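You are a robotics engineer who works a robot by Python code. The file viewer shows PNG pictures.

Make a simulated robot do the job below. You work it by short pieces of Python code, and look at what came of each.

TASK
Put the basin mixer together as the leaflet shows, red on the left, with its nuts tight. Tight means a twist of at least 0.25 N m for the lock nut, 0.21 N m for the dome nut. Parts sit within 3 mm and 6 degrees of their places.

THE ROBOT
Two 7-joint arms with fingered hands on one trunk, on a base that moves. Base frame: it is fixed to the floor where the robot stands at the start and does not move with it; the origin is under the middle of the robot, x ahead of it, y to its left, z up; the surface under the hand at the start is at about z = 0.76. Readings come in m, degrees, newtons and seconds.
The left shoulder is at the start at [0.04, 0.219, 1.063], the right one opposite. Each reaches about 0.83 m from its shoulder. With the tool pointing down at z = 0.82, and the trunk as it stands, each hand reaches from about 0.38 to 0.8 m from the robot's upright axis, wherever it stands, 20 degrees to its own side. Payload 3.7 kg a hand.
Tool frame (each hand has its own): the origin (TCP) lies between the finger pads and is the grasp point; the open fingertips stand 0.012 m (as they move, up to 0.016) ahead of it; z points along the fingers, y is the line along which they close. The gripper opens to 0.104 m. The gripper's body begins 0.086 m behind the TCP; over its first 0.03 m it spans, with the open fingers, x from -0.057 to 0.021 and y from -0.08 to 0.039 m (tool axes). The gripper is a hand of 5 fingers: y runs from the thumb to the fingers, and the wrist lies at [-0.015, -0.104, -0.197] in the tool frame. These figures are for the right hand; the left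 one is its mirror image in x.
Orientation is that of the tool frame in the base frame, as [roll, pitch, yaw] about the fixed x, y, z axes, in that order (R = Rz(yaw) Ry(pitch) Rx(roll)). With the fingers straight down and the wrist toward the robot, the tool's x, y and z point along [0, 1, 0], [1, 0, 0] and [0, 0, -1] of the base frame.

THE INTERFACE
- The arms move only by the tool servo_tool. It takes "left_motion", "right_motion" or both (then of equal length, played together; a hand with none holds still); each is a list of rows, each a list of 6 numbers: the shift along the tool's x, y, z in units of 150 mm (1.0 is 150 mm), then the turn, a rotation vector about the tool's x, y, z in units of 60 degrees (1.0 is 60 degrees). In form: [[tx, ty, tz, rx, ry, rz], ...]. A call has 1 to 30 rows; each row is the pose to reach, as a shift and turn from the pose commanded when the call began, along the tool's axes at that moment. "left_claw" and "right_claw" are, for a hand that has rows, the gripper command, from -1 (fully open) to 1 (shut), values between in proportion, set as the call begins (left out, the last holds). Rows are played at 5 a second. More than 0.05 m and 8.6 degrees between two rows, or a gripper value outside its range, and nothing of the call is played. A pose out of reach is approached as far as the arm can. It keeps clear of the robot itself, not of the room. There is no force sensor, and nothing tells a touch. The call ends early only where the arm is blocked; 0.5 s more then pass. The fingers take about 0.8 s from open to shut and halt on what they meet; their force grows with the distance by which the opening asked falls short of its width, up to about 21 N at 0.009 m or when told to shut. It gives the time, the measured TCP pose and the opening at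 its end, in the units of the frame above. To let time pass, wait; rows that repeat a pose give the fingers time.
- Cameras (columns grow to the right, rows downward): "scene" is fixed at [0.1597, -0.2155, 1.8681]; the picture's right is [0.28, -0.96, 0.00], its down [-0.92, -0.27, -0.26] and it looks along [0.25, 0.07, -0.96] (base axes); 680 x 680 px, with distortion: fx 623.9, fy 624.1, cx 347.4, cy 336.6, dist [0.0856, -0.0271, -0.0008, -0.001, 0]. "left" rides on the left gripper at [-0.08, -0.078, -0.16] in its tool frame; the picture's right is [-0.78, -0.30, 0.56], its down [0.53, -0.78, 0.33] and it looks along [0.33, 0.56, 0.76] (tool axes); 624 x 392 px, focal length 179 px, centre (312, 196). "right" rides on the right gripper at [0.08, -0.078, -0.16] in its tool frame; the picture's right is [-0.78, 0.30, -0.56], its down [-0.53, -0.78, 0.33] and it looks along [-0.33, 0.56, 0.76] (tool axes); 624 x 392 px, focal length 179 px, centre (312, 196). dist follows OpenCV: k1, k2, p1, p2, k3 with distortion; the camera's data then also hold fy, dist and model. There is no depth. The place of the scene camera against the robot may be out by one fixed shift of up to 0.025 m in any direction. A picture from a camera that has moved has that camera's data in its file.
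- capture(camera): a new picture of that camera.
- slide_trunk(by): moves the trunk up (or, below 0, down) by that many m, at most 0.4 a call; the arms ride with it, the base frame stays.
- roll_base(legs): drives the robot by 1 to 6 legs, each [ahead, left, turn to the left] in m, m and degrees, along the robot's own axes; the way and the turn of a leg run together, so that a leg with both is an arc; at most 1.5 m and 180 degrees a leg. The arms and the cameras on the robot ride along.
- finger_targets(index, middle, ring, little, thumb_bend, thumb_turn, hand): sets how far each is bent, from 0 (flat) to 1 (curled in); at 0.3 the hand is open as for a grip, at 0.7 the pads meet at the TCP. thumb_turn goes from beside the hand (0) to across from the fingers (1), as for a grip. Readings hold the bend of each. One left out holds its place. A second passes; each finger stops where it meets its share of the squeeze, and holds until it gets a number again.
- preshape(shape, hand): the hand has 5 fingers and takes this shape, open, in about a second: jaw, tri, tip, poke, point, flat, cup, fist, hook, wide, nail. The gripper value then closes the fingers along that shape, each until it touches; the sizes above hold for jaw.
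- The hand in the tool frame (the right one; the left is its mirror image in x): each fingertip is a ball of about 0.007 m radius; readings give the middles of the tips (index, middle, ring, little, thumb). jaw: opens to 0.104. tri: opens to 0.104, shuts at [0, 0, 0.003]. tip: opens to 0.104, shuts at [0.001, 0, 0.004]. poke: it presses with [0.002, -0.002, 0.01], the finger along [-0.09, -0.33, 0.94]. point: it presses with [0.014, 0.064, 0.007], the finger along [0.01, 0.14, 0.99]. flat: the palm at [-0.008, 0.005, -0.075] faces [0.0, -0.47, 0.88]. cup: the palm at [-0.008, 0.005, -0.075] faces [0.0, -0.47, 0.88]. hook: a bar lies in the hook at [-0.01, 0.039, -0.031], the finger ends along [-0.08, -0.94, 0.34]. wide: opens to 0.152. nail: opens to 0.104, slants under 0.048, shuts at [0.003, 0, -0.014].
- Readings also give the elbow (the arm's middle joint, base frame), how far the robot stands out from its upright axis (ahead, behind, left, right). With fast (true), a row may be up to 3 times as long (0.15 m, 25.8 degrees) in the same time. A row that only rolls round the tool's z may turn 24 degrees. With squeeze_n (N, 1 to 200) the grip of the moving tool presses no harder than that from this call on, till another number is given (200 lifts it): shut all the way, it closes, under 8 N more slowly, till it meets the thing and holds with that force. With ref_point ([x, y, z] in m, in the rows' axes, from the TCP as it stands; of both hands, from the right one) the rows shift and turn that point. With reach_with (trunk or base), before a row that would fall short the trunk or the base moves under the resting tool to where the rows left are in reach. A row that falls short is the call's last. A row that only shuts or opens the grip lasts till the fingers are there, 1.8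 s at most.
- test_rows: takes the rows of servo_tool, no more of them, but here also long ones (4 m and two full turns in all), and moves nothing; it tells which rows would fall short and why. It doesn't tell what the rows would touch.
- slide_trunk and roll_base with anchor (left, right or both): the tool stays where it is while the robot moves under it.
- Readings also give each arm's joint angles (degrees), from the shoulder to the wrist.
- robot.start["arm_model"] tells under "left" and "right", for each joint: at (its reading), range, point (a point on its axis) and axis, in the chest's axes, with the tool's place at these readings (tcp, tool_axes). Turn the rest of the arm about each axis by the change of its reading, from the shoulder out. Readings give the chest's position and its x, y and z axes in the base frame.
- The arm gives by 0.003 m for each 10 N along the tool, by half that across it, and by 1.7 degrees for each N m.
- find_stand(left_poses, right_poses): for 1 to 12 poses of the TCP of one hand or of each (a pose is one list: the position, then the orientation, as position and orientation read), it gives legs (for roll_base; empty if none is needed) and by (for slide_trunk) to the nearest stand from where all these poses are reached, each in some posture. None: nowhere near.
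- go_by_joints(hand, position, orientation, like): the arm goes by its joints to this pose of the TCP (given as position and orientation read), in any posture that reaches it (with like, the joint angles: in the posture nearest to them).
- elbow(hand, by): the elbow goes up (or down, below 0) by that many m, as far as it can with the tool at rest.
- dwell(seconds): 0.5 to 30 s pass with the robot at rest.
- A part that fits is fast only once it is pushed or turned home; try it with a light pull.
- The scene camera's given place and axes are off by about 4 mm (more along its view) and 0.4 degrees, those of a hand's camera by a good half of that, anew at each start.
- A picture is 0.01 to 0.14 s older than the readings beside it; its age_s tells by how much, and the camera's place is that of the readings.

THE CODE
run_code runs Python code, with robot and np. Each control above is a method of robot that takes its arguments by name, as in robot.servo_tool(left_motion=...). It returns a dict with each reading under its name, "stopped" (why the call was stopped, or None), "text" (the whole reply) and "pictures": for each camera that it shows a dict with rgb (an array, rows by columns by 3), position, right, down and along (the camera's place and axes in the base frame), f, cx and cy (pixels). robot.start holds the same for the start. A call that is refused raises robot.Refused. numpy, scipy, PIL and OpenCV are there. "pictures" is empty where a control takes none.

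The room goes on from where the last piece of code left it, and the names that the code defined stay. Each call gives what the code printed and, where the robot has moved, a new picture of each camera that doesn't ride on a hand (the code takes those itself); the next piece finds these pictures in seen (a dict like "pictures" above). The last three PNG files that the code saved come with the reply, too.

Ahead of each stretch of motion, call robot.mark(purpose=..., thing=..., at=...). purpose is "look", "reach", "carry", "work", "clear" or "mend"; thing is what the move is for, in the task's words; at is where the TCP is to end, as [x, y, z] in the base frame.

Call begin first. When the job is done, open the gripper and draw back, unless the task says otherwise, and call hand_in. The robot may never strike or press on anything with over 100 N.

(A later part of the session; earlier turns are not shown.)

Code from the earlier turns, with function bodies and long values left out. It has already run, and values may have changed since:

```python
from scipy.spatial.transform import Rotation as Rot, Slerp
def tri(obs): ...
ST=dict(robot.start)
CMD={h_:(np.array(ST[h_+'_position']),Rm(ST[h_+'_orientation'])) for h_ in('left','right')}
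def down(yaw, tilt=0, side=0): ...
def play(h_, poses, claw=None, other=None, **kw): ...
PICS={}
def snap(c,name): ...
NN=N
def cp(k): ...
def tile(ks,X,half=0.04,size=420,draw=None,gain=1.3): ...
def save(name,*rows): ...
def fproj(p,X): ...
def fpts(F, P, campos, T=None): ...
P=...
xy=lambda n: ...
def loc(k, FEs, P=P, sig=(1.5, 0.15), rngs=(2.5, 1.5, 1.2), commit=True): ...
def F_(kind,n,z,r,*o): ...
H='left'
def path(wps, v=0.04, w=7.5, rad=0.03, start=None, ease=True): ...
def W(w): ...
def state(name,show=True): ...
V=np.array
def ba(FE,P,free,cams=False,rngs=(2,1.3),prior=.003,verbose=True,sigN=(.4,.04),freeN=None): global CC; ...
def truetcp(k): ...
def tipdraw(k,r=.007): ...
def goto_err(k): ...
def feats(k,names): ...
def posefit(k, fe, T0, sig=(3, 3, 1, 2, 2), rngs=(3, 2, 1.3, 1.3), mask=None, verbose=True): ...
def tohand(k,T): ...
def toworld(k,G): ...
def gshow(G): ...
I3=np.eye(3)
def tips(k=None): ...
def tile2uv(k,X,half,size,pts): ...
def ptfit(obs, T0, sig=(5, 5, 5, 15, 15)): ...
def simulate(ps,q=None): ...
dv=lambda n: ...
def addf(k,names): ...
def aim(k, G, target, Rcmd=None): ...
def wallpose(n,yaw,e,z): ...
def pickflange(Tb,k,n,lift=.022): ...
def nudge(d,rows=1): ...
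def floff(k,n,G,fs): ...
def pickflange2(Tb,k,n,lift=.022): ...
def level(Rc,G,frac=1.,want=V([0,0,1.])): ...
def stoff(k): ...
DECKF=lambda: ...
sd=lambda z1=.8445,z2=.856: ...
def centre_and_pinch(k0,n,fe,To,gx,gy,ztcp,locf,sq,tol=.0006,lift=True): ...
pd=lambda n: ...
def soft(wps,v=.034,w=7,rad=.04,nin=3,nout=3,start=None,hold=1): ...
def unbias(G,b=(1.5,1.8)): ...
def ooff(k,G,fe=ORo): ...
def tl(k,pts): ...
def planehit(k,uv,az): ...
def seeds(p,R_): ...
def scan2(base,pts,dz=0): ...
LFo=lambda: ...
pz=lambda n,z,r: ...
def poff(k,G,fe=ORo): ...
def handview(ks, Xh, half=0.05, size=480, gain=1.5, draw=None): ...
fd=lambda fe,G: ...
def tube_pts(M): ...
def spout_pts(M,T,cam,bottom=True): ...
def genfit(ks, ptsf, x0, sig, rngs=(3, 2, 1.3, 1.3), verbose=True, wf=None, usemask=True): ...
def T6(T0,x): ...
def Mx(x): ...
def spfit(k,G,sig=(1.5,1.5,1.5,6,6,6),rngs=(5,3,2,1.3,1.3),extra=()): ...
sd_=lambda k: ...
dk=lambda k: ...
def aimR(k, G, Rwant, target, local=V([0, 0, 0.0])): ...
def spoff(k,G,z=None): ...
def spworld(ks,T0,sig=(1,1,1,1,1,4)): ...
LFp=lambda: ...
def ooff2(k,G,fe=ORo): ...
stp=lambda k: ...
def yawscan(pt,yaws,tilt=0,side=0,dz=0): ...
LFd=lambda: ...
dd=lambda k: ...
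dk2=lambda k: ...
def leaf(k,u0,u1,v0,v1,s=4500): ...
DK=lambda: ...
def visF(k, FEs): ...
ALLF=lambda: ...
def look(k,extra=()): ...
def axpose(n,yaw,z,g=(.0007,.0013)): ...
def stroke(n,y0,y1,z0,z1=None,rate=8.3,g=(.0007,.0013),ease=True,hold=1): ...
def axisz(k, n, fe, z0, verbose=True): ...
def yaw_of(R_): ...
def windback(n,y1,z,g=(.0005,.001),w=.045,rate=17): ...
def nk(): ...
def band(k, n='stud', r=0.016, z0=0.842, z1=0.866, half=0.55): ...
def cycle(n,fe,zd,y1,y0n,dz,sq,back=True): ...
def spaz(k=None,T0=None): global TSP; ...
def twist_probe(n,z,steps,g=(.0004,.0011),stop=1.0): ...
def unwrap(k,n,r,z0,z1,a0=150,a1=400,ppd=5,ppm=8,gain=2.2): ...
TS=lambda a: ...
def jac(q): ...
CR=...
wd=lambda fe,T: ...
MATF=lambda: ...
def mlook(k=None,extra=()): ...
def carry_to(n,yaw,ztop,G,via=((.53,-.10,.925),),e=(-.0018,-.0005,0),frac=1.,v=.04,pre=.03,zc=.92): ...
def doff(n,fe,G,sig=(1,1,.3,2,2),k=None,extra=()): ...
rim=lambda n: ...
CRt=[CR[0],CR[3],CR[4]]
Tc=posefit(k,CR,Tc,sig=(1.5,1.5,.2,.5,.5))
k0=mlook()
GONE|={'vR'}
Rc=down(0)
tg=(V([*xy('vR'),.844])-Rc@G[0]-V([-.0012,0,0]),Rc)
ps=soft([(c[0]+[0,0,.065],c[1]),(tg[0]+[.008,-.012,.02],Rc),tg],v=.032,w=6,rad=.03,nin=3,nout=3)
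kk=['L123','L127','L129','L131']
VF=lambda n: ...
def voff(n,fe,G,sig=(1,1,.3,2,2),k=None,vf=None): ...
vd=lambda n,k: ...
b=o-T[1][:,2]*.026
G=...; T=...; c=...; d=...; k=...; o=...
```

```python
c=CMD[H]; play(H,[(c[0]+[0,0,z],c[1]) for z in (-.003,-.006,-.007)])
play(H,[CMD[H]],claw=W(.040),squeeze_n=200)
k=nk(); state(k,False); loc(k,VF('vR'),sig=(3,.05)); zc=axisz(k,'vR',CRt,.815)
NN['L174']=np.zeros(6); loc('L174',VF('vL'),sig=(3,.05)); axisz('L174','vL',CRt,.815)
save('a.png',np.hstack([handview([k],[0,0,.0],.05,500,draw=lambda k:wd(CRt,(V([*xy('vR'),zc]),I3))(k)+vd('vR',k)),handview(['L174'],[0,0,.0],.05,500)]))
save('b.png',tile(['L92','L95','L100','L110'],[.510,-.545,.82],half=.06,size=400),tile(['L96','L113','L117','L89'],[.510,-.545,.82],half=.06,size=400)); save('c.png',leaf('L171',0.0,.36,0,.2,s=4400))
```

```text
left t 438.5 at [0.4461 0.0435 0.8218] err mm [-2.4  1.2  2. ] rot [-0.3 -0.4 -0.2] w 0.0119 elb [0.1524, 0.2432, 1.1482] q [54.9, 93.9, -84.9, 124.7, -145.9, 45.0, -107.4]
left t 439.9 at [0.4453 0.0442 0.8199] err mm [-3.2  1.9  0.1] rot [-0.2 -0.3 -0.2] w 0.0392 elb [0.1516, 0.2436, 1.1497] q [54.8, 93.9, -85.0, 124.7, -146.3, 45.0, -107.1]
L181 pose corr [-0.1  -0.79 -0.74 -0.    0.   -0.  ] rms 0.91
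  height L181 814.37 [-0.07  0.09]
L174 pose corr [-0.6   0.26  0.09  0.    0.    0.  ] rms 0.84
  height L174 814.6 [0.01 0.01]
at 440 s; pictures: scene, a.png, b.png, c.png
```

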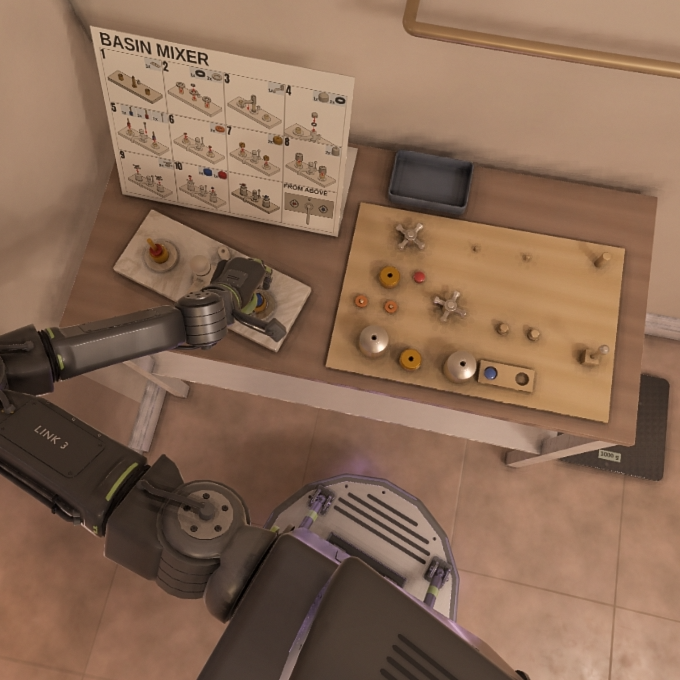

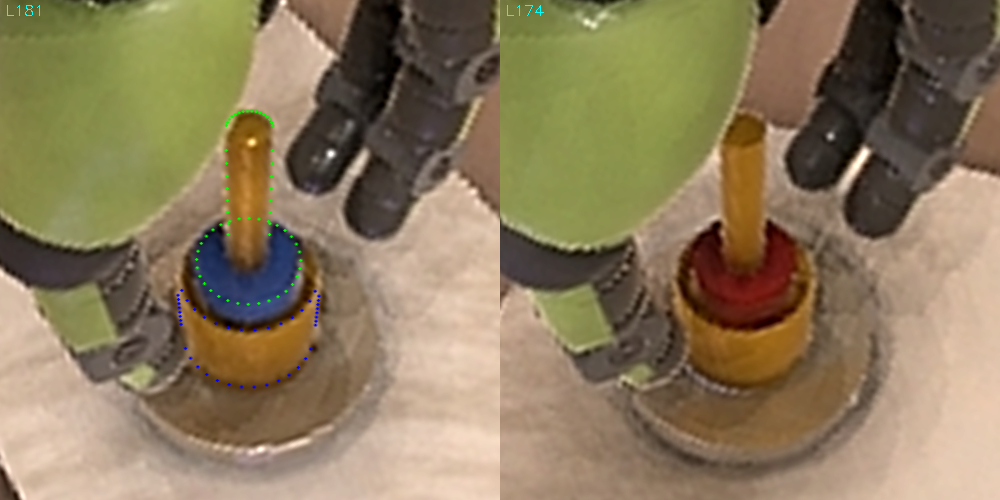

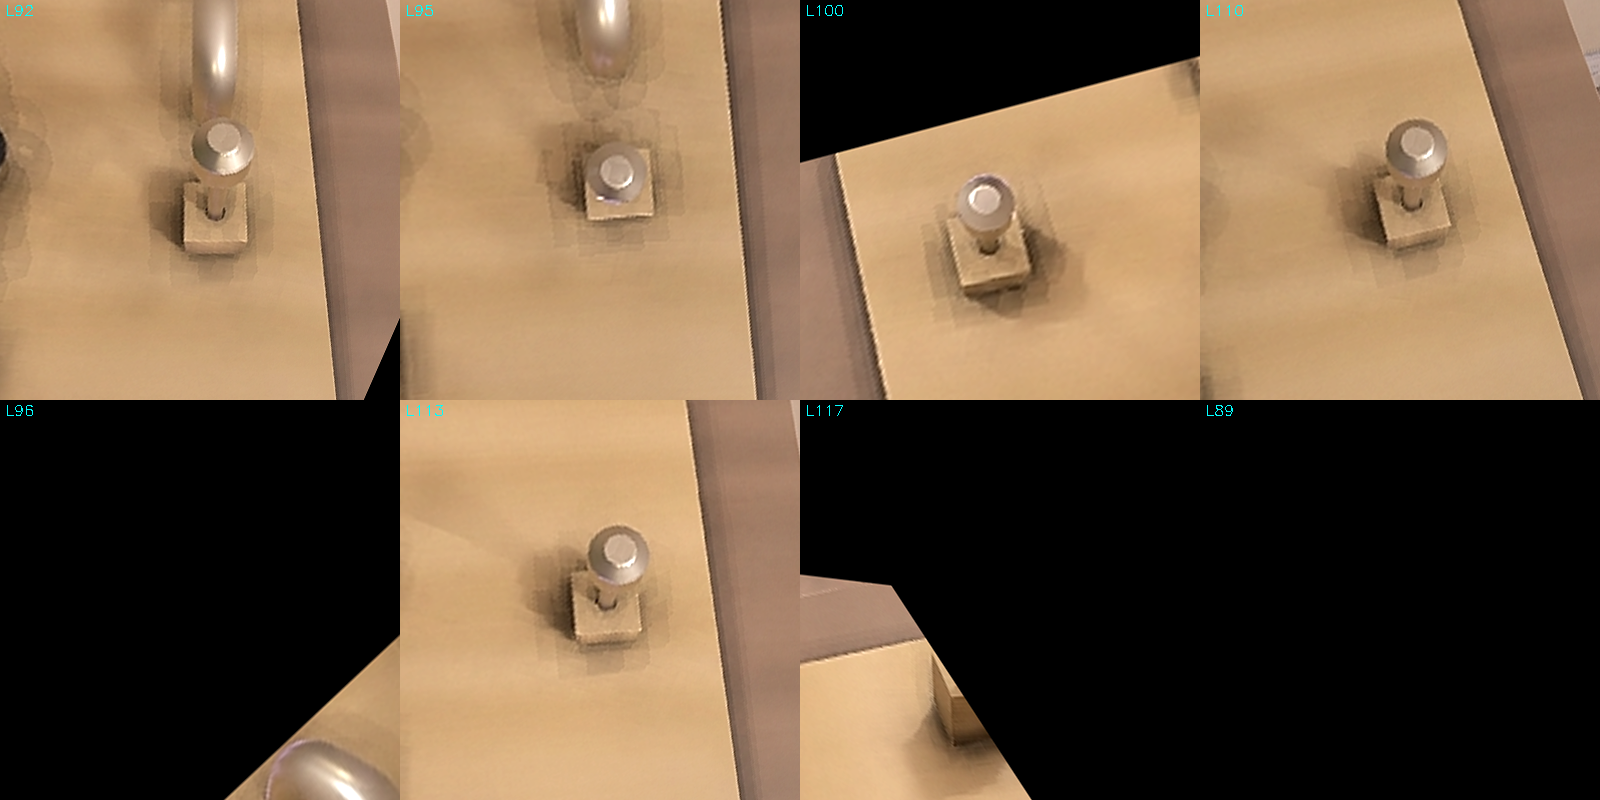

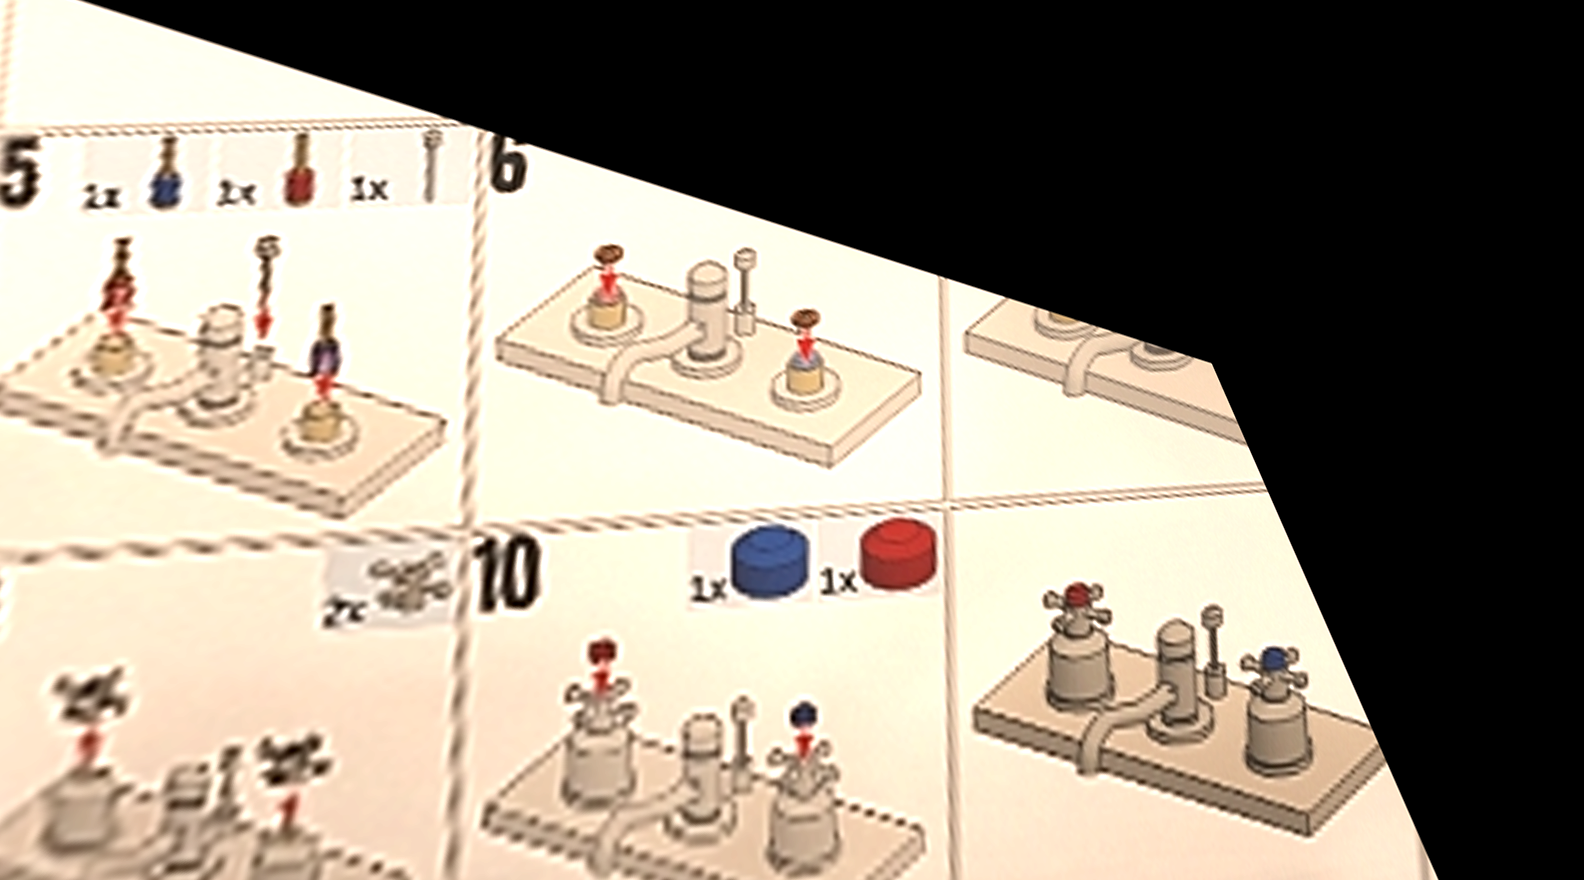

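```python
robot.mark(purpose='reach',thing='pop-up rod',at=[0.510,-0.546,0.853])
c=CMD[H]; Rg=down(-28); tg=(V([.5115,-.5455,.885]),Rg)
ps=path([(c[0]+[0,0,.075],c[1]),(V([.49,-.25,.91]),down(-15)),(V([.511,-.53,.905]),Rg),tg],v=.045,rad=.035)+[tg]
simulate(ps); play(H,ps,claw=W(.036))
k=mlook(); snap('scene','S'+k[1:])
save('a.png',handview([k],[0,0,.06],.06,700),PICS[k]['rgb'])
```

```text
sim: rows 18 margin 12.7 elbow ymax 0.248 end q [  76.   -8.  -81.   59. -137.   70. -124.] [ 0.3549 -0.1986  1.0765]
left t 444.6 at [ 0.5084 -0.5451  0.8842] err mm [-3.1  0.4 -0.8] rot [ 0.3 -0.1  0. ] w 0.0354 elb [0.362, -0.1968, 1.0984] q [80.9, -6.3, -88.4, 61.7, -131.3, 67.8, -118.8]
L182 pose corr [ 0.94 -0.63 -0.09 -0.01 -0.01 -0.01] rms 0.78
  tcp [ 0.5097 -0.5468  0.884 ] err [-1.8 -1.3 -1. ] n 1 w 0.0354 tips [[-8.5, 25.6, 3.7], [8.1, 25.4, 4.7], [0.5, -25.9, 2.9]]
at 445 s; pictures: scene, a.png
```

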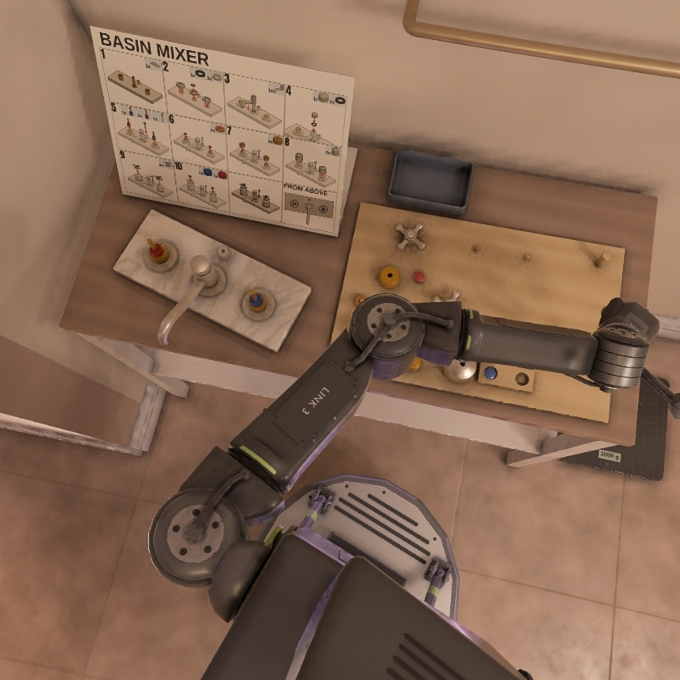

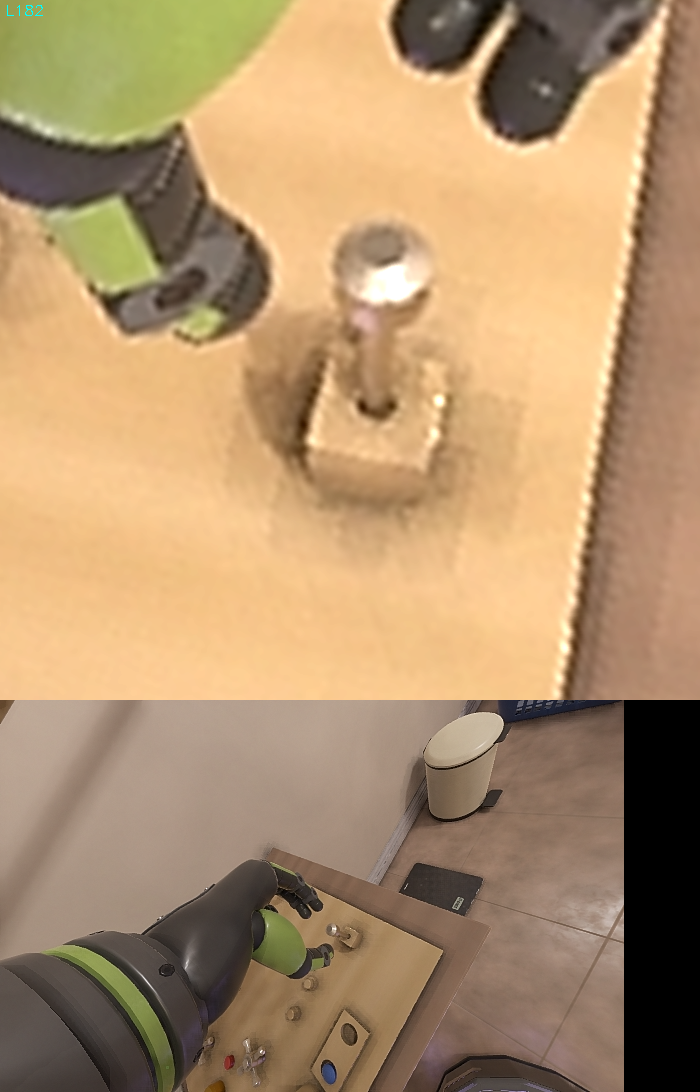

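```python
X0=V([.510,-.545,.82]); T_=lambda k,u:(cp(k),tile2uv(k,X0,.06,400,[u])[0])
def hv2uv(k,Xh,half,size,pts):
    p=cp(k); pp,R_=truetcp(k); X=pp+R_@V(Xh); d=X-p['position']; a=d/np.linalg.norm(d); rt=np.cross(a,-R_[:,2]); rt/=np.linalg.norm(rt); dn=np.cross(a,rt)
    g=(np.array(pts,float)-(size-1)/2)/(size/2)*half; return fproj(p,X+g[:,:1]*rt+g[:,1:]*dn)
H_=lambda u:(cp('L182'),hv2uv('L182',[0,0,.06],.06,700,[u])[0])
top=tri([T_('L92',(223,138)),T_('L95',(217,171)),T_('L100',(184,198)),T_('L110',(217,144)),T_('L113',(220,150)),H_((383,244))]); print(top)
hole=tri([T_('L92',(215,211)),T_('L100',(189,245)),T_('L110',(213,202)),T_('L113',(206,201)),H_((376,402))]); print(hole)
ax=top[0]-hole[0]; ax/=np.linalg.norm(ax); Tr0=(top[0],Rot.align_vectors([ax],[[0,0,1]])[0].as_matrix()); print(np.degrees(ax[:2]))
def rodF(x): return [('all',0,0,0,x[0]/1e3),('all',0,0,-x[2]/1e3,x[1]/1e3),('near',0,0,-x[3]/1e3,x[1]/1e3),('cyl',0,0,-.054,x[4]/1e3,-.038)]
def fe_pts(fe,T,k):
    o=[fpts(F,P,cp(k)['position'],T) for F in fe]; return np.vstack([a for a,_ in o]),np.vstack([b for _,b in o])
ks=['L92','L95','L100','L110','L113','L182']
x=genfit(ks,lambda x,k:fe_pts(rodF(x[5:]),T6(Tr0,[*x[:5],0]),k),[0,0,0,0,0,4.2,8,4,15,2.7],[1,1,1.5,1,1,.5,.5,2,3,.4],rngs=(2.5,2,1.3))
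RD=rodF(x[5:]); Tr=T6(Tr0,[*x[:5],0]); print(Tr[0],np.degrees(Tr[1][:2,2]))
save('a.png',np.hstack([tile([k],Tr[0]-[0,0,.025],half=.035,size=500,draw=wd(RD,Tr)(k)) for k in ('L92','L100','L182')]),tile(['S182','S109','L55'],Tr[0]-[0,0,.035],half=.06,size=500))
```

```text
(array([ 0.5163, -0.55  ,  0.8486]), [0.3, 0.6, 0.2, 0.5, 1.2, 0.8])
(array([ 0.5166, -0.5498,  0.7898]), [0.5, 0.4, 1.1, 1.1, 0.5])
[-0.2832 -0.1891]
 x [ 0.27 -0.24 -0.42  0.02  0.31  3.97  7.88  4.09 14.08  2.92] 
 sd [0.04 0.03 0.11 0.09 0.28 0.03 0.03 0.15 0.33 0.06] med 0.29 n 501
[ 0.5166 -0.5502  0.8482] [ 0.0294 -0.209 ]
at 445 s; pictures: a.png
```

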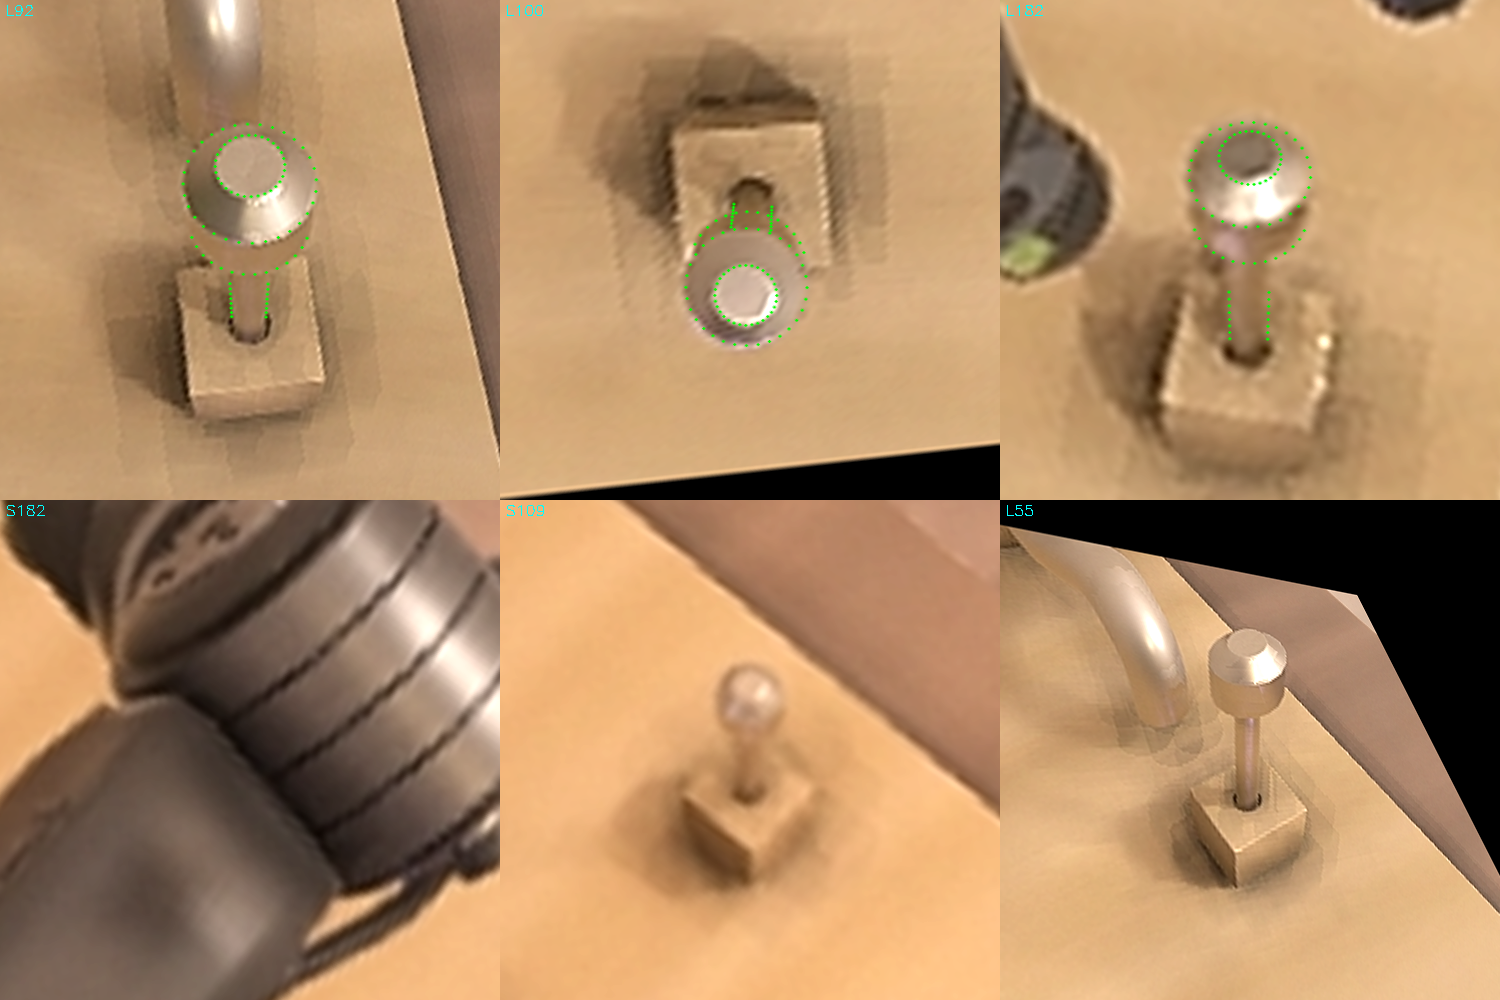

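```python
k='L182'; Tr=posefit(k,RD,Tr,sig=(1.5,1.5,.2,.5,.5)); gshow(tohand(k,Tr))
tg=aim(k,(V([.0002,.0012,-.0058]),I3),Tr[0]); play(H,path([(tg[0]+[0,0,.022],tg[1]),tg],v=.014,rad=.01)+[tg],claw=W(.032))
k=mlook(); Tr=posefit(k,RD,Tr,sig=(1.5,1.5,.2,.5,.5)); gshow(tohand(k,Tr))
save('a.png',handview([k],[0,0,.01],.05,700,draw=lambda k:wd(RD,Tr)(k)+tipdraw(k)))
```

```text
fit L182 d [ 0.47  0.49 -0.01 -0.26  0.1 ] sd [0.16 0.12 0.2  0.3  0.46] med 0.13 n 93
  in hand mm [ 0.7   7.88 35.79] axis [0.42 0.1 ]
left t 445.9 at [ 0.5148 -0.5465  0.8443] err mm [-2.9  1.5  0.9] rot [-0.1 -0.2 -0. ] w 0.0339 elb [0.3564, -0.1981, 1.076] q [77.4, -7.6, -90.7, 57.3, -133.3, 62.8, -118.8]
L183 pose corr [ 0.99 -0.18 -0.01 -0.   -0.01 -0.01] rms 0.84
  tcp [ 0.5153 -0.5484  0.8436] err [-2.4 -0.5  0.2] n 1 w 0.0339 tips [[-8.5, 23.9, 4.5], [7.7, 22.6, 3.6], [0.6, -23.7, 2.7]]
 fit L183 d [-0.4   0.25 -0.02  0.05  0.22] sd [0.17 0.1  0.2  0.29 0.45] med 0.17 n 89
  in hand mm [-0.29  1.72 -4.54] axis [0.14 0.43]
at 446 s; pictures: scene, a.png
```

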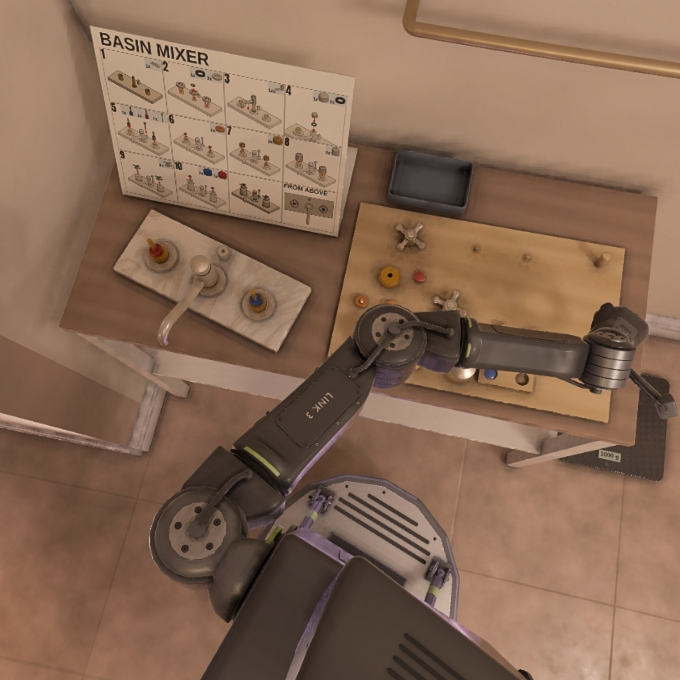

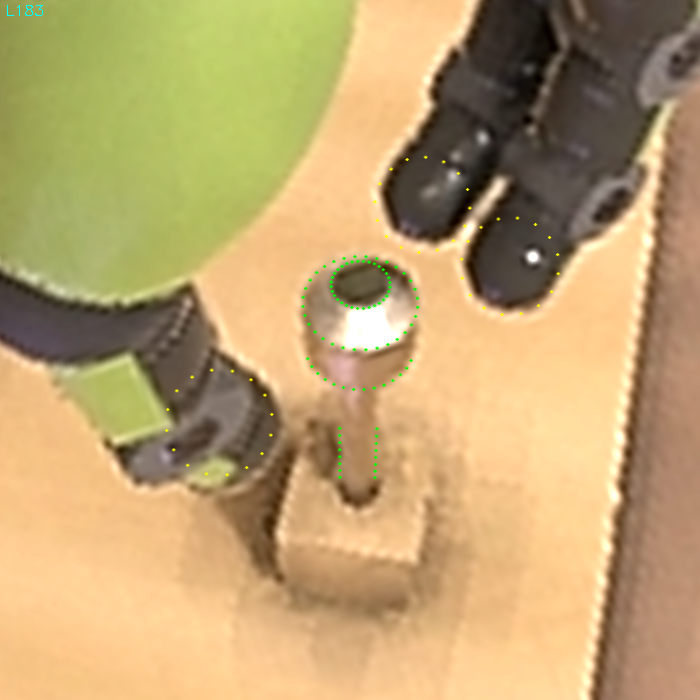

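```python
play(H,[CMD[H]],claw=1,squeeze_n=6)
k0=mlook(); T=posefit(k0,RD,Tr,sig=(1.5,1.5,.2,2,2)); G=tohand(k0,T); gshow(G)
robot.mark(purpose='carry',thing='pop-up rod',at=[0.5207,0.1322,0.860])
c=CMD[H]; play(H,[(c[0]+[0,0,z],c[1]) for z in (.003,.008,.015,.023,.031,.040,.046)])
k=nk(); state(k); RD2=RD[:3]+[('cyl',0,0,-.074,.0028,-.04)]; T=posefit(k,RD2,toworld(k,G),sig=(1.5,1.5,.3,4,4),rngs=(4,3,2,1.3)); G=tohand(k,T); gshow(G)
save('a.png',handview([k0,k],[0,0,.03],.05,700,draw=fd(RD2+[('near',0,0,-.079,.0028)],G)))
```

```text
left t 447.6 at [ 0.5152 -0.5465  0.8448] err mm [-2.5  1.5  1.4] rot [-0.1 -0.2 -0. ] w 0.0101 elb [0.3564, -0.1981, 1.076] q [77.4, -7.6, -90.7, 57.3, -133.4, 62.8, -118.7]
L184 pose corr [ 1.22 -0.13  0.04 -0.   -0.01 -0.01] rms 1.04
  tcp [ 0.5159 -0.5484  0.8441] err [-1.8 -0.4  0.7] n 1 w 0.0101 tips [[-9.3, 5.1, 3.6], [7.7, 9.5, 5.0], [-0.3, -17.9, 3.4]]
 fit L184 d [-1.88  1.4  -0.05 -0.81  0.26] sd [0.2  0.17 0.2  0.52 1.23] med 0.53 n 75
  in hand mm [-0.29 -1.09 -3.99] axis [0.99 0.31]
left t 449.4 at [ 0.5135 -0.5479  0.8921] err mm [-4.2  0.1  2.7] rot [-0.1 -0.2 -0. ] w 0.0082 elb [0.3619, -0.1945, 1.1003] q [81.8, -6.6, -88.5, 60.4, -130.0, 66.9, -119.7]
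L185 cam-tcp [ 0.5145 -0.5488  0.8903] minus cmd [-3.2 -0.8  0.9] rot [-0.04 -0.22  0.01] 
  tips [[-8.5, 5.6, 3.6], [9.0, 8.8, 4.4], [-0.2, -17.3, 3.0]] [0.7, 0.69, 1.0, 1.0, 0.63, 1.0] 0.0082
 fit L185 d [-1.09  2.39  0.01 -0.85 -2.27] sd [0.23 0.12 0.29 0.47 1.07] med 0.17 n 88
  in hand mm [ 1.31 -3.18 -4.  ] axis [ 0.67 -2.09]
at 449 s; pictures: scene, a.png
```

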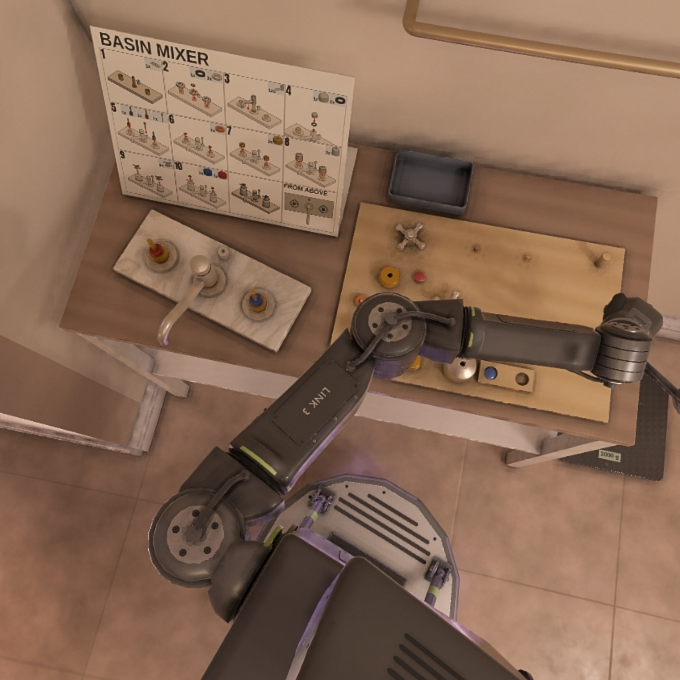

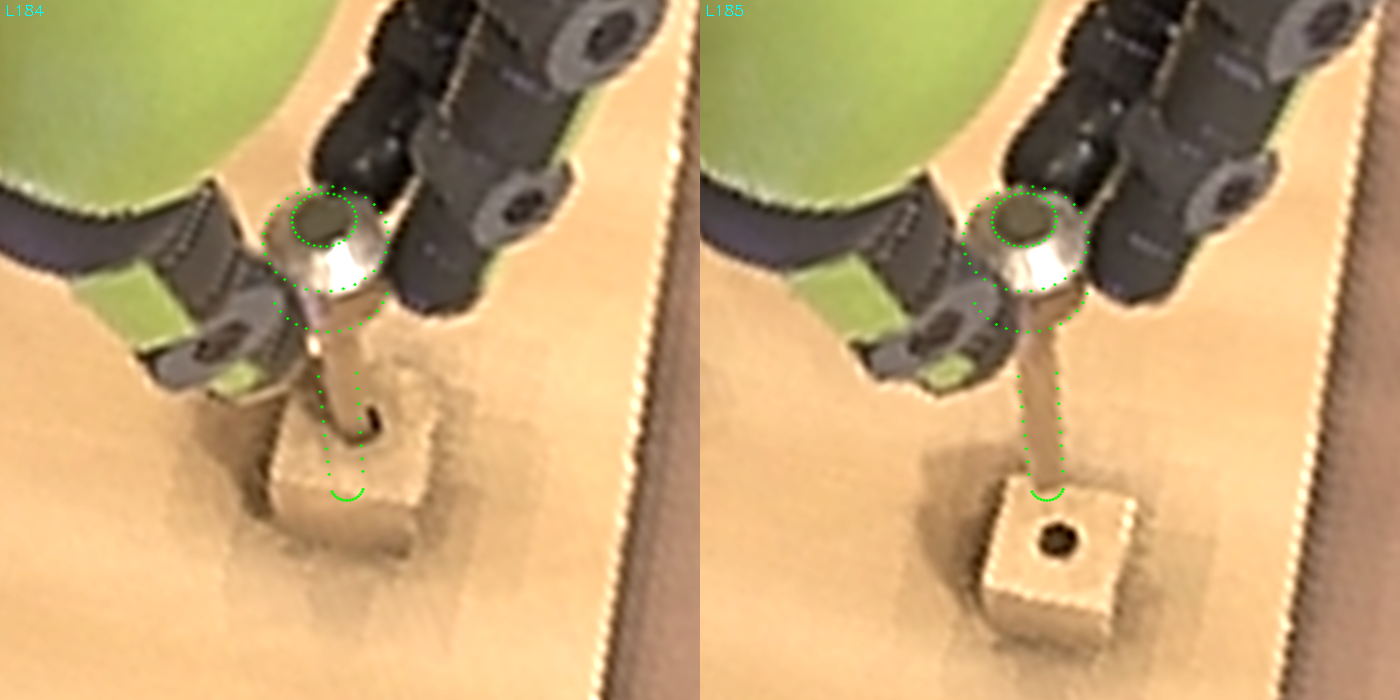

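```python
LR=.0785; RD2=RD[:3]+[('cyl',0,0,-.074,.0028,-.04),('near',0,0,-LR,.0026)]
T=posefit(k,RD2,toworld(k,G),sig=(1.5,1.5,.3,4,4)); G=tohand(k,T); gshow(G)
GONE|={'guide'}
Rc=level(down(60),G,.8); tip=V([0,0,-LR]); tg=(V([*xy('guide'),.8028+.009])-Rc@(G[0]+G[1]@tip)-V([-.002,0,0]),Rc); c=CMD[H]
sl=Slerp([0,1],Rot.from_matrix([c[1],Rc]))
ps=soft([(V([.53,-.46,.925]),sl(.1).as_matrix()),(V([.545,-.12,.925]),sl(.6).as_matrix()),(tg[0]+[.004,-.025,.028],Rc),tg],v=.034,w=6,rad=.05,nin=2,nout=4); simulate(ps); play(H,ps)
k=nk(); state(k); snap('scene','S'+k[1:])
GF=lambda:[F_('all','guide','g_z','g_ri'),F_('all','guide','g_z','g_ro'),F_('near','guide',.7805,'g_ro')]
save('a.png',np.hstack([handview([k],[0,0,.05],.05,750,draw=lambda k:fd(RD2,G)(k)+[(fpts(F,P,cp(k)['position'])[0],(255,0,0)) for F in GF()]),handview([k],[0,0,.075],.025,750)]),PICS[k]['rgb'])
```

```text
fit L185 d [-0.07  0.02  0.02  0.17 -0.66] sd [0.22 0.12 0.29 0.17 0.19] med 0.17 n 101
  in hand mm [ 1.3  -3.25 -4.02] axis [ 0.21 -2.6 ]
sim: rows 25 margin 17.4 elbow ymax 0.216 end q [  77.   80.  -86.  103. -129.   87.  -79.] [0.2212 0.2157 1.1316]
left t 455.1 at [0.5222 0.132  0.887 ] err mm [-2.8 -1.6  0.8] rot [-0.1  0.1 -0.2] w 0.0103 elb [0.2171, 0.2179, 1.1293] q [74.7, 80.6, -83.5, 104.0, -129.0, 88.1, -79.5]
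L186 cam-tcp [0.524  0.1319 0.8859] minus cmd [-1.  -1.7 -0.2] rot [-0.1   0.03 -0.12] 
  tips [[-8.5, 5.7, 3.3], [7.8, 8.3, 3.6], [-0.8, -17.6, 1.7]] [0.7, 0.69, 1.0, 1.0, 0.62, 1.0] 0.0103
at 455 s; pictures: scene, a.png
```

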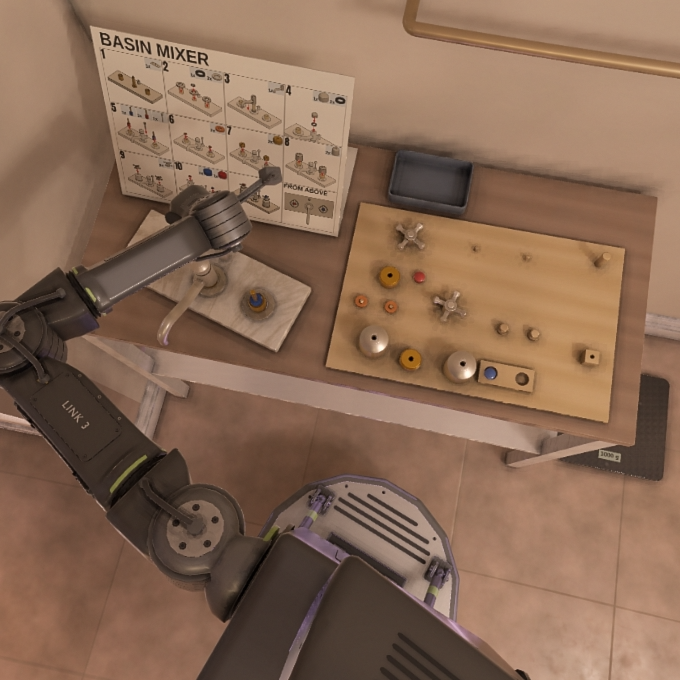

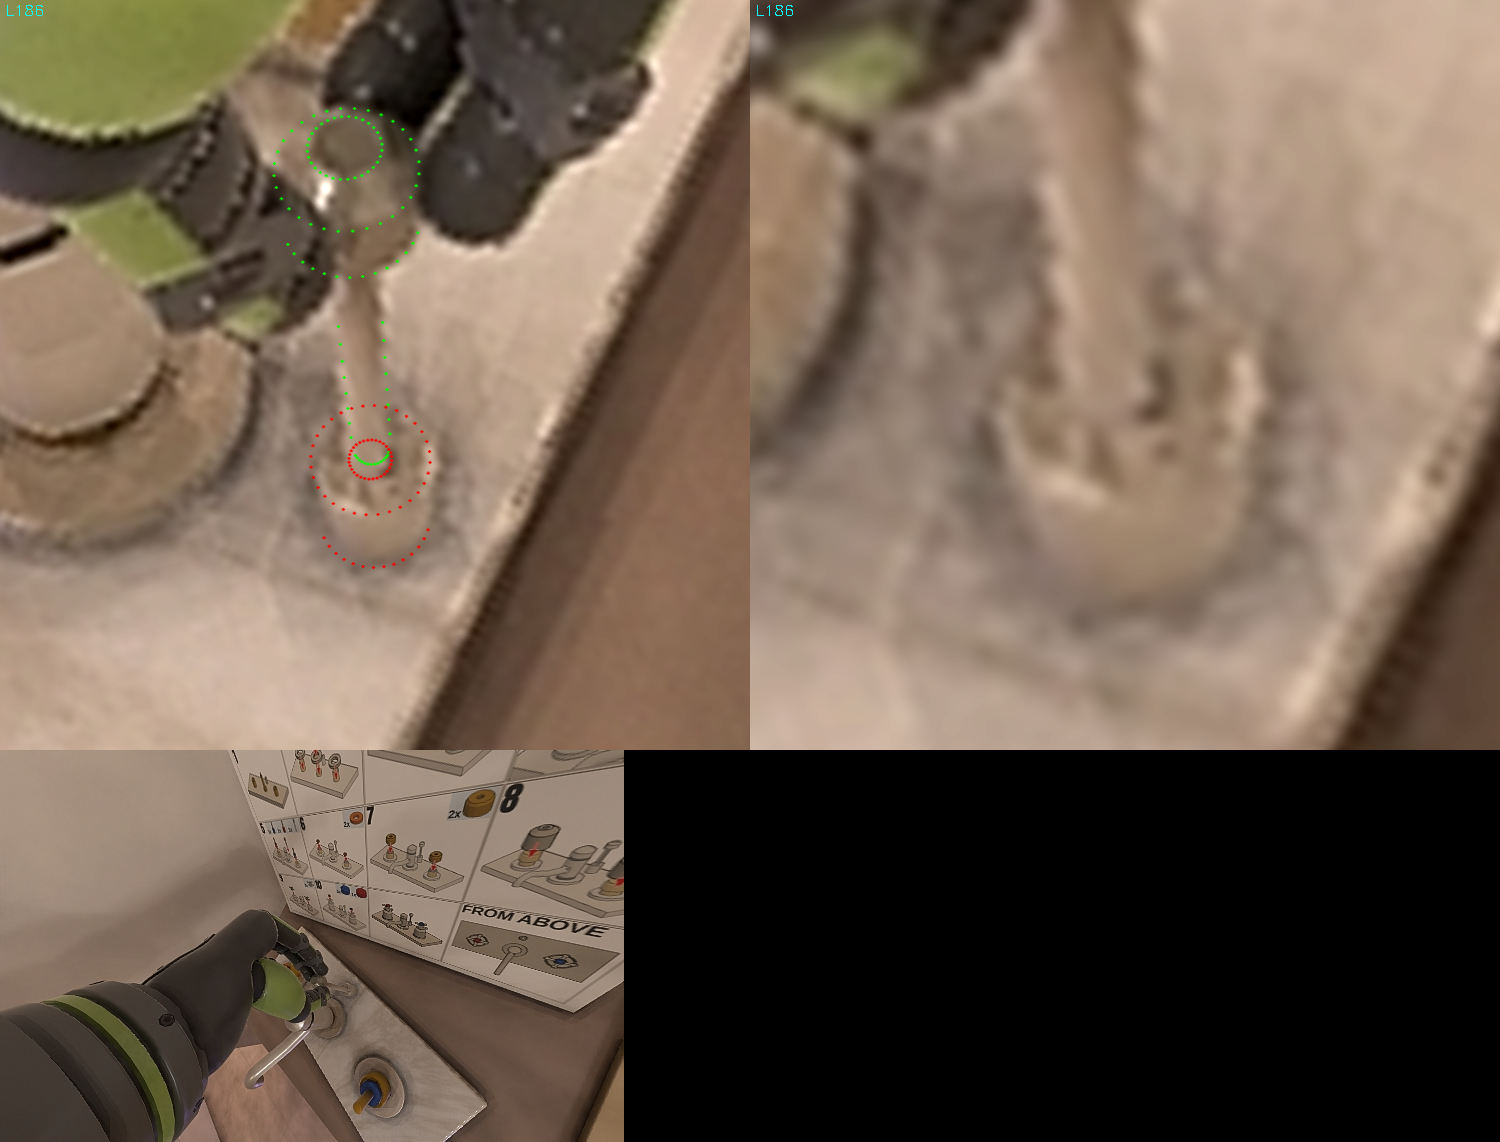

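```python
kk=['L123','L127','L129','L131','L171','L174','L149','L151']
P.update(g_ro=.009,g_zb=.7805,g_zs=.802)
for q in ('L171','L174'): NN[q]=np.zeros(6); loc(q,feats('',['guide'])+VF('vL')+[F_('cyl','stud',.80,'hub_r',.825)],sig=(1.5,.08))
ba([(F_('all','guide','g_zs','g_ro'),kk+['L105','L106']),(F_('near','guide','g_zb','g_ro'),['L105','L106','L103','L104']),(F_('all','guide','g_z','g_ri'),kk+['L105','L106'])],P,['g_ro','g_zs','g_zb','g_ri'],rngs=(1.5,1.2))
GF=lambda:[F_('all','guide','g_zs','g_ro'),F_('near','guide','g_zb','g_ro')]
def roff(k,G,fe=None,sig=(1,1,.3,2,2)):
    NN[k]=np.zeros(6); loc(k,GF()+[F_('near','stud','hub_z0','hub_r'),F_('cyl','stud',.80,'hub_r',.815)]+[F_('all','vR',.8145,'c_r')],sig=(1.5,.06),rngs=(2,1.5,1.2))
    T=posefit(k,fe or RD2,toworld(k,G),sig=sig); Gn=tohand(k,T); gshow(Gn); o=T[0]+T[1]@tip-[*xy('guide'),.8028]
    print(' tip off',(o*1000).round(2),'top',((T[0]-[*xy('guide'),0])*1000).round(1),'tilt',np.degrees(T[1][:2,2]).round(1),'err',(goto_err(k)[0]*1000).round(1)); return T,Gn,o
T,G,o=roff(k,G)
gd=lambda k:fd(RD2,G)(k)+[(fpts(F,P,cp(k)['position'])[0],(255,0,0)) for F in GF()+feats('',['guide'])]
save('a.png',np.hstack([handview([k],[0,0,.065],.03,750,draw=gd),handview([k],[0,0,.065],.03,750,gain=1.7)])); save('b.png',leaf(k,0.1,.43,0,.22,s=4400))
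```

```text
L171 pose corr [ 1.05 -0.39 -0.44  0.   -0.    0.  ] rms 0.92
L174 pose corr [-0.25  0.28  0.12  0.    0.    0.04] rms 0.97
{'L103': 0.31, 'L104': 0.29, 'L105': 0.15, 'L106': 0.16, 'L123': 0.12, 'L127': 0.08, 'L129': 0.1, 'L131': 0.08, 'L149': 0.09, 'L151': 0.16, 'L171': 0.12, 'L174': 0.2} 
 {'g_ro': 9.1, 'g_zs': 802.5, 'g_zb': 779.6, 'g_ri': 3.4}
L186 pose corr [-0.13 -0.3  -0.01  0.01 -0.    0.02] rms 1.06
 fit L186 d [ 0.29  0.66  0.02 -1.91  0.47] sd [0.12 0.22 0.29 0.33 0.19] med 0.17 n 99
  in hand mm [ 1.38 -2.54 -4.07] axis [ 0.76 -0.71]
 tip off [ 0.47 -4.12  8.84] top [  0.7  -2.  890.1] tilt [0.2 1.6] err [-1.1 -2.  -0.2]
at 455 s; pictures: a.png, b.png
```

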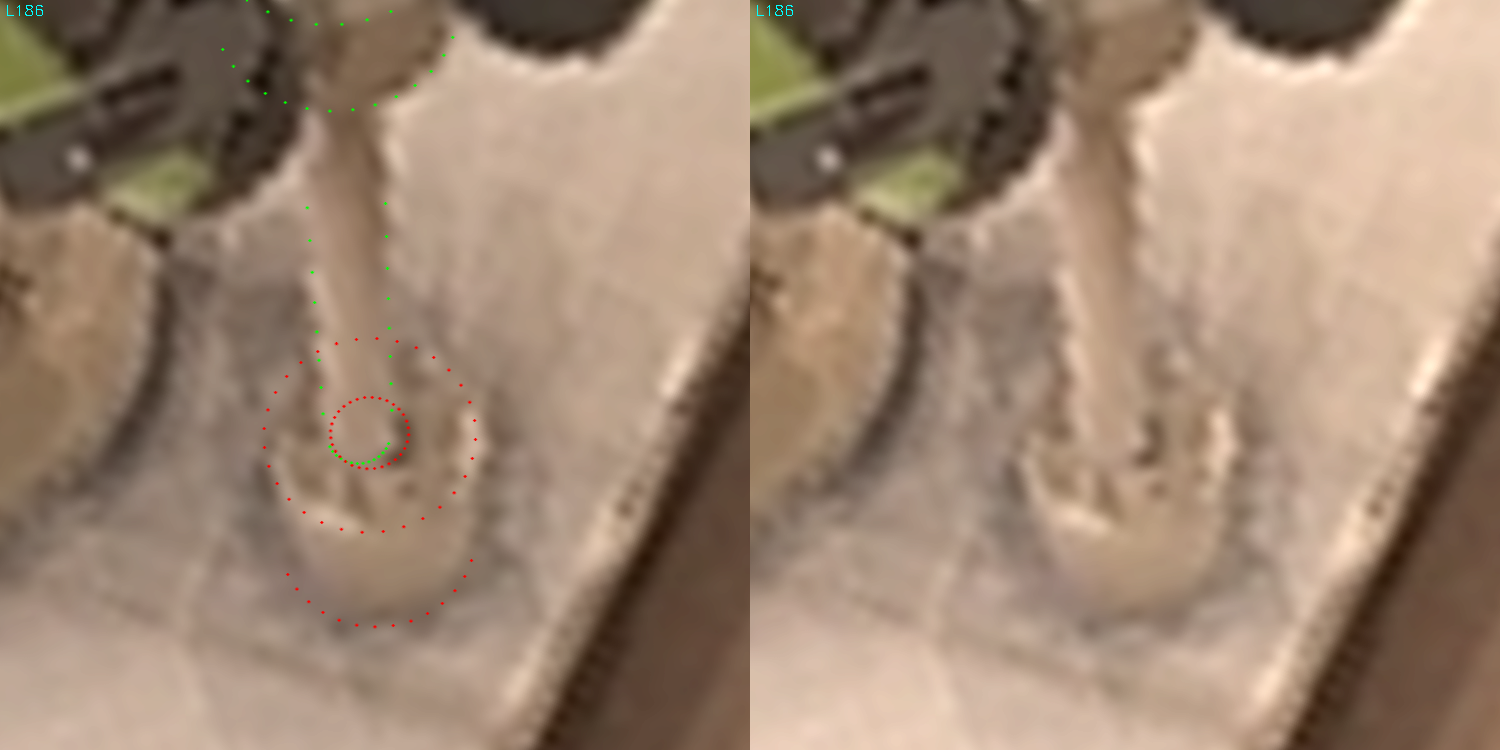

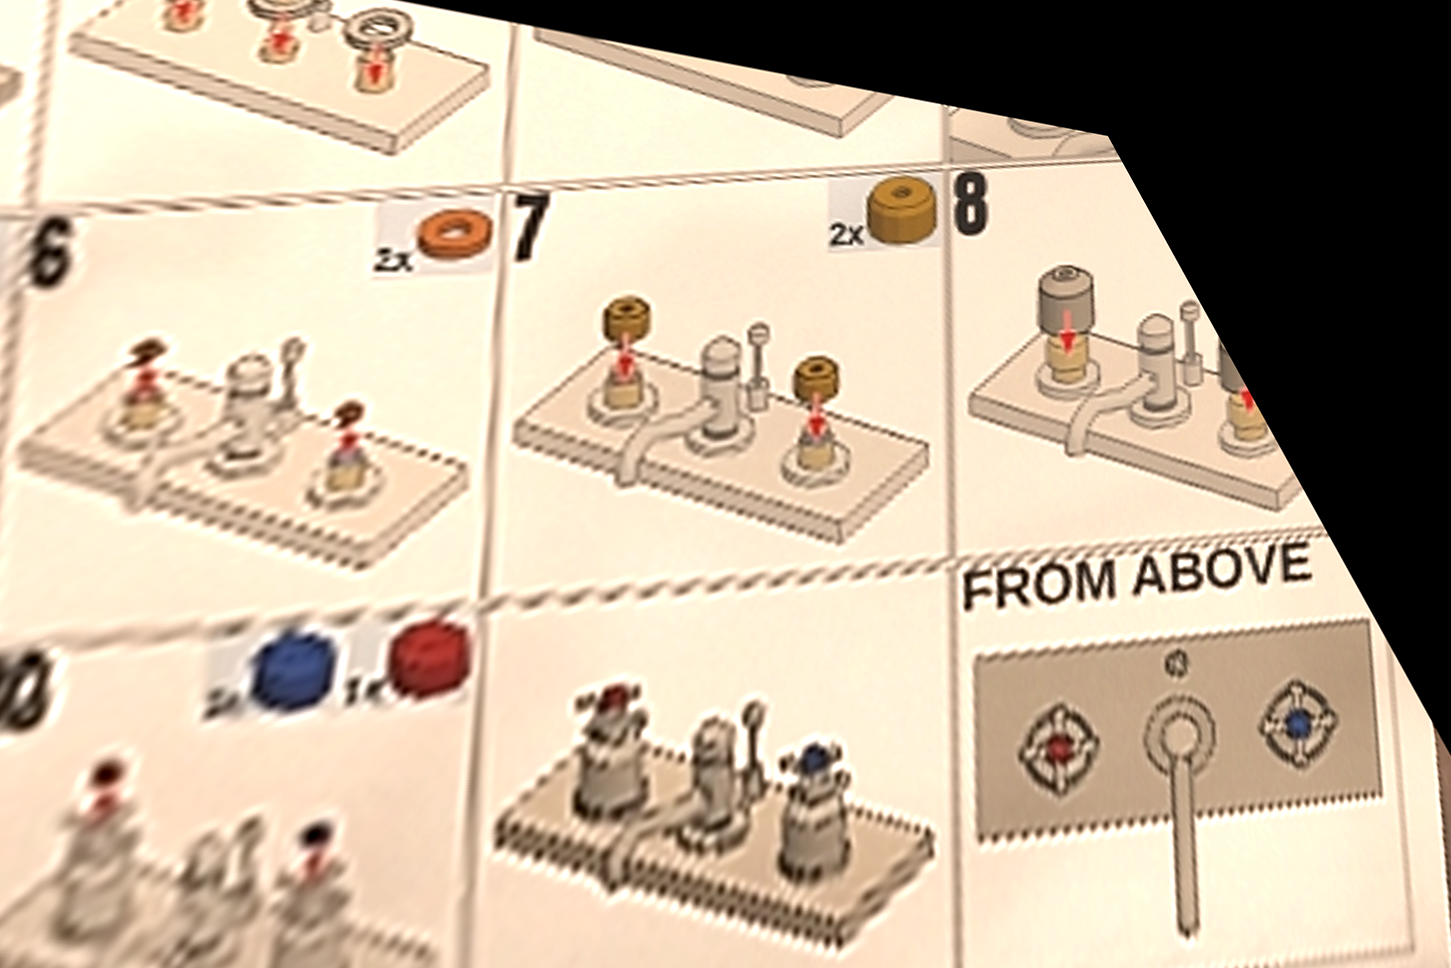

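```python
c=CMD[H]; d=V([-.0003,.0036,0]); play(H,[(c[0]+d*f+[0,0,z],c[1]) for f,z in ((.7,-.002),(1,-.0058),(1,-.0058))])
k=nk(); state(k,False); T,G,o=roff(k,G,sig=(.7,.7,.2,1,1))
save('a.png',np.hstack([handview([k],[0,0,.065],.03,750,draw=gd),handview([k],[0,0,.065],.03,750,gain=1.7)]))
```

```text
left t 455.8 at [0.5211 0.137  0.8798] err mm [-3.6 -0.2 -0.6] rot [-0.   0.2 -0.1] w 0.0103 elb [0.2161, 0.2209, 1.1313] q [74.0, 80.8, -83.9, 103.5, -129.3, 86.8, -79.4]
L187 pose corr [ 0.26 -0.81 -0.5   0.   -0.    0.02] rms 1.04
 fit L187 d [-0.03  0.1   0.01 -1.73 -0.86] sd [0.11 0.16 0.2  0.19 0.18] med 0.2 n 102
  in hand mm [ 1.46 -2.47 -4.09] axis [2.37 0.35]
 tip off [ 0.86 -2.17  2.01] top [  0.2   2.3 883.2] tilt [-0.5  3.3] err [-1.4 -1.5 -1.4]
at 456 s; pictures: scene, a.png
```

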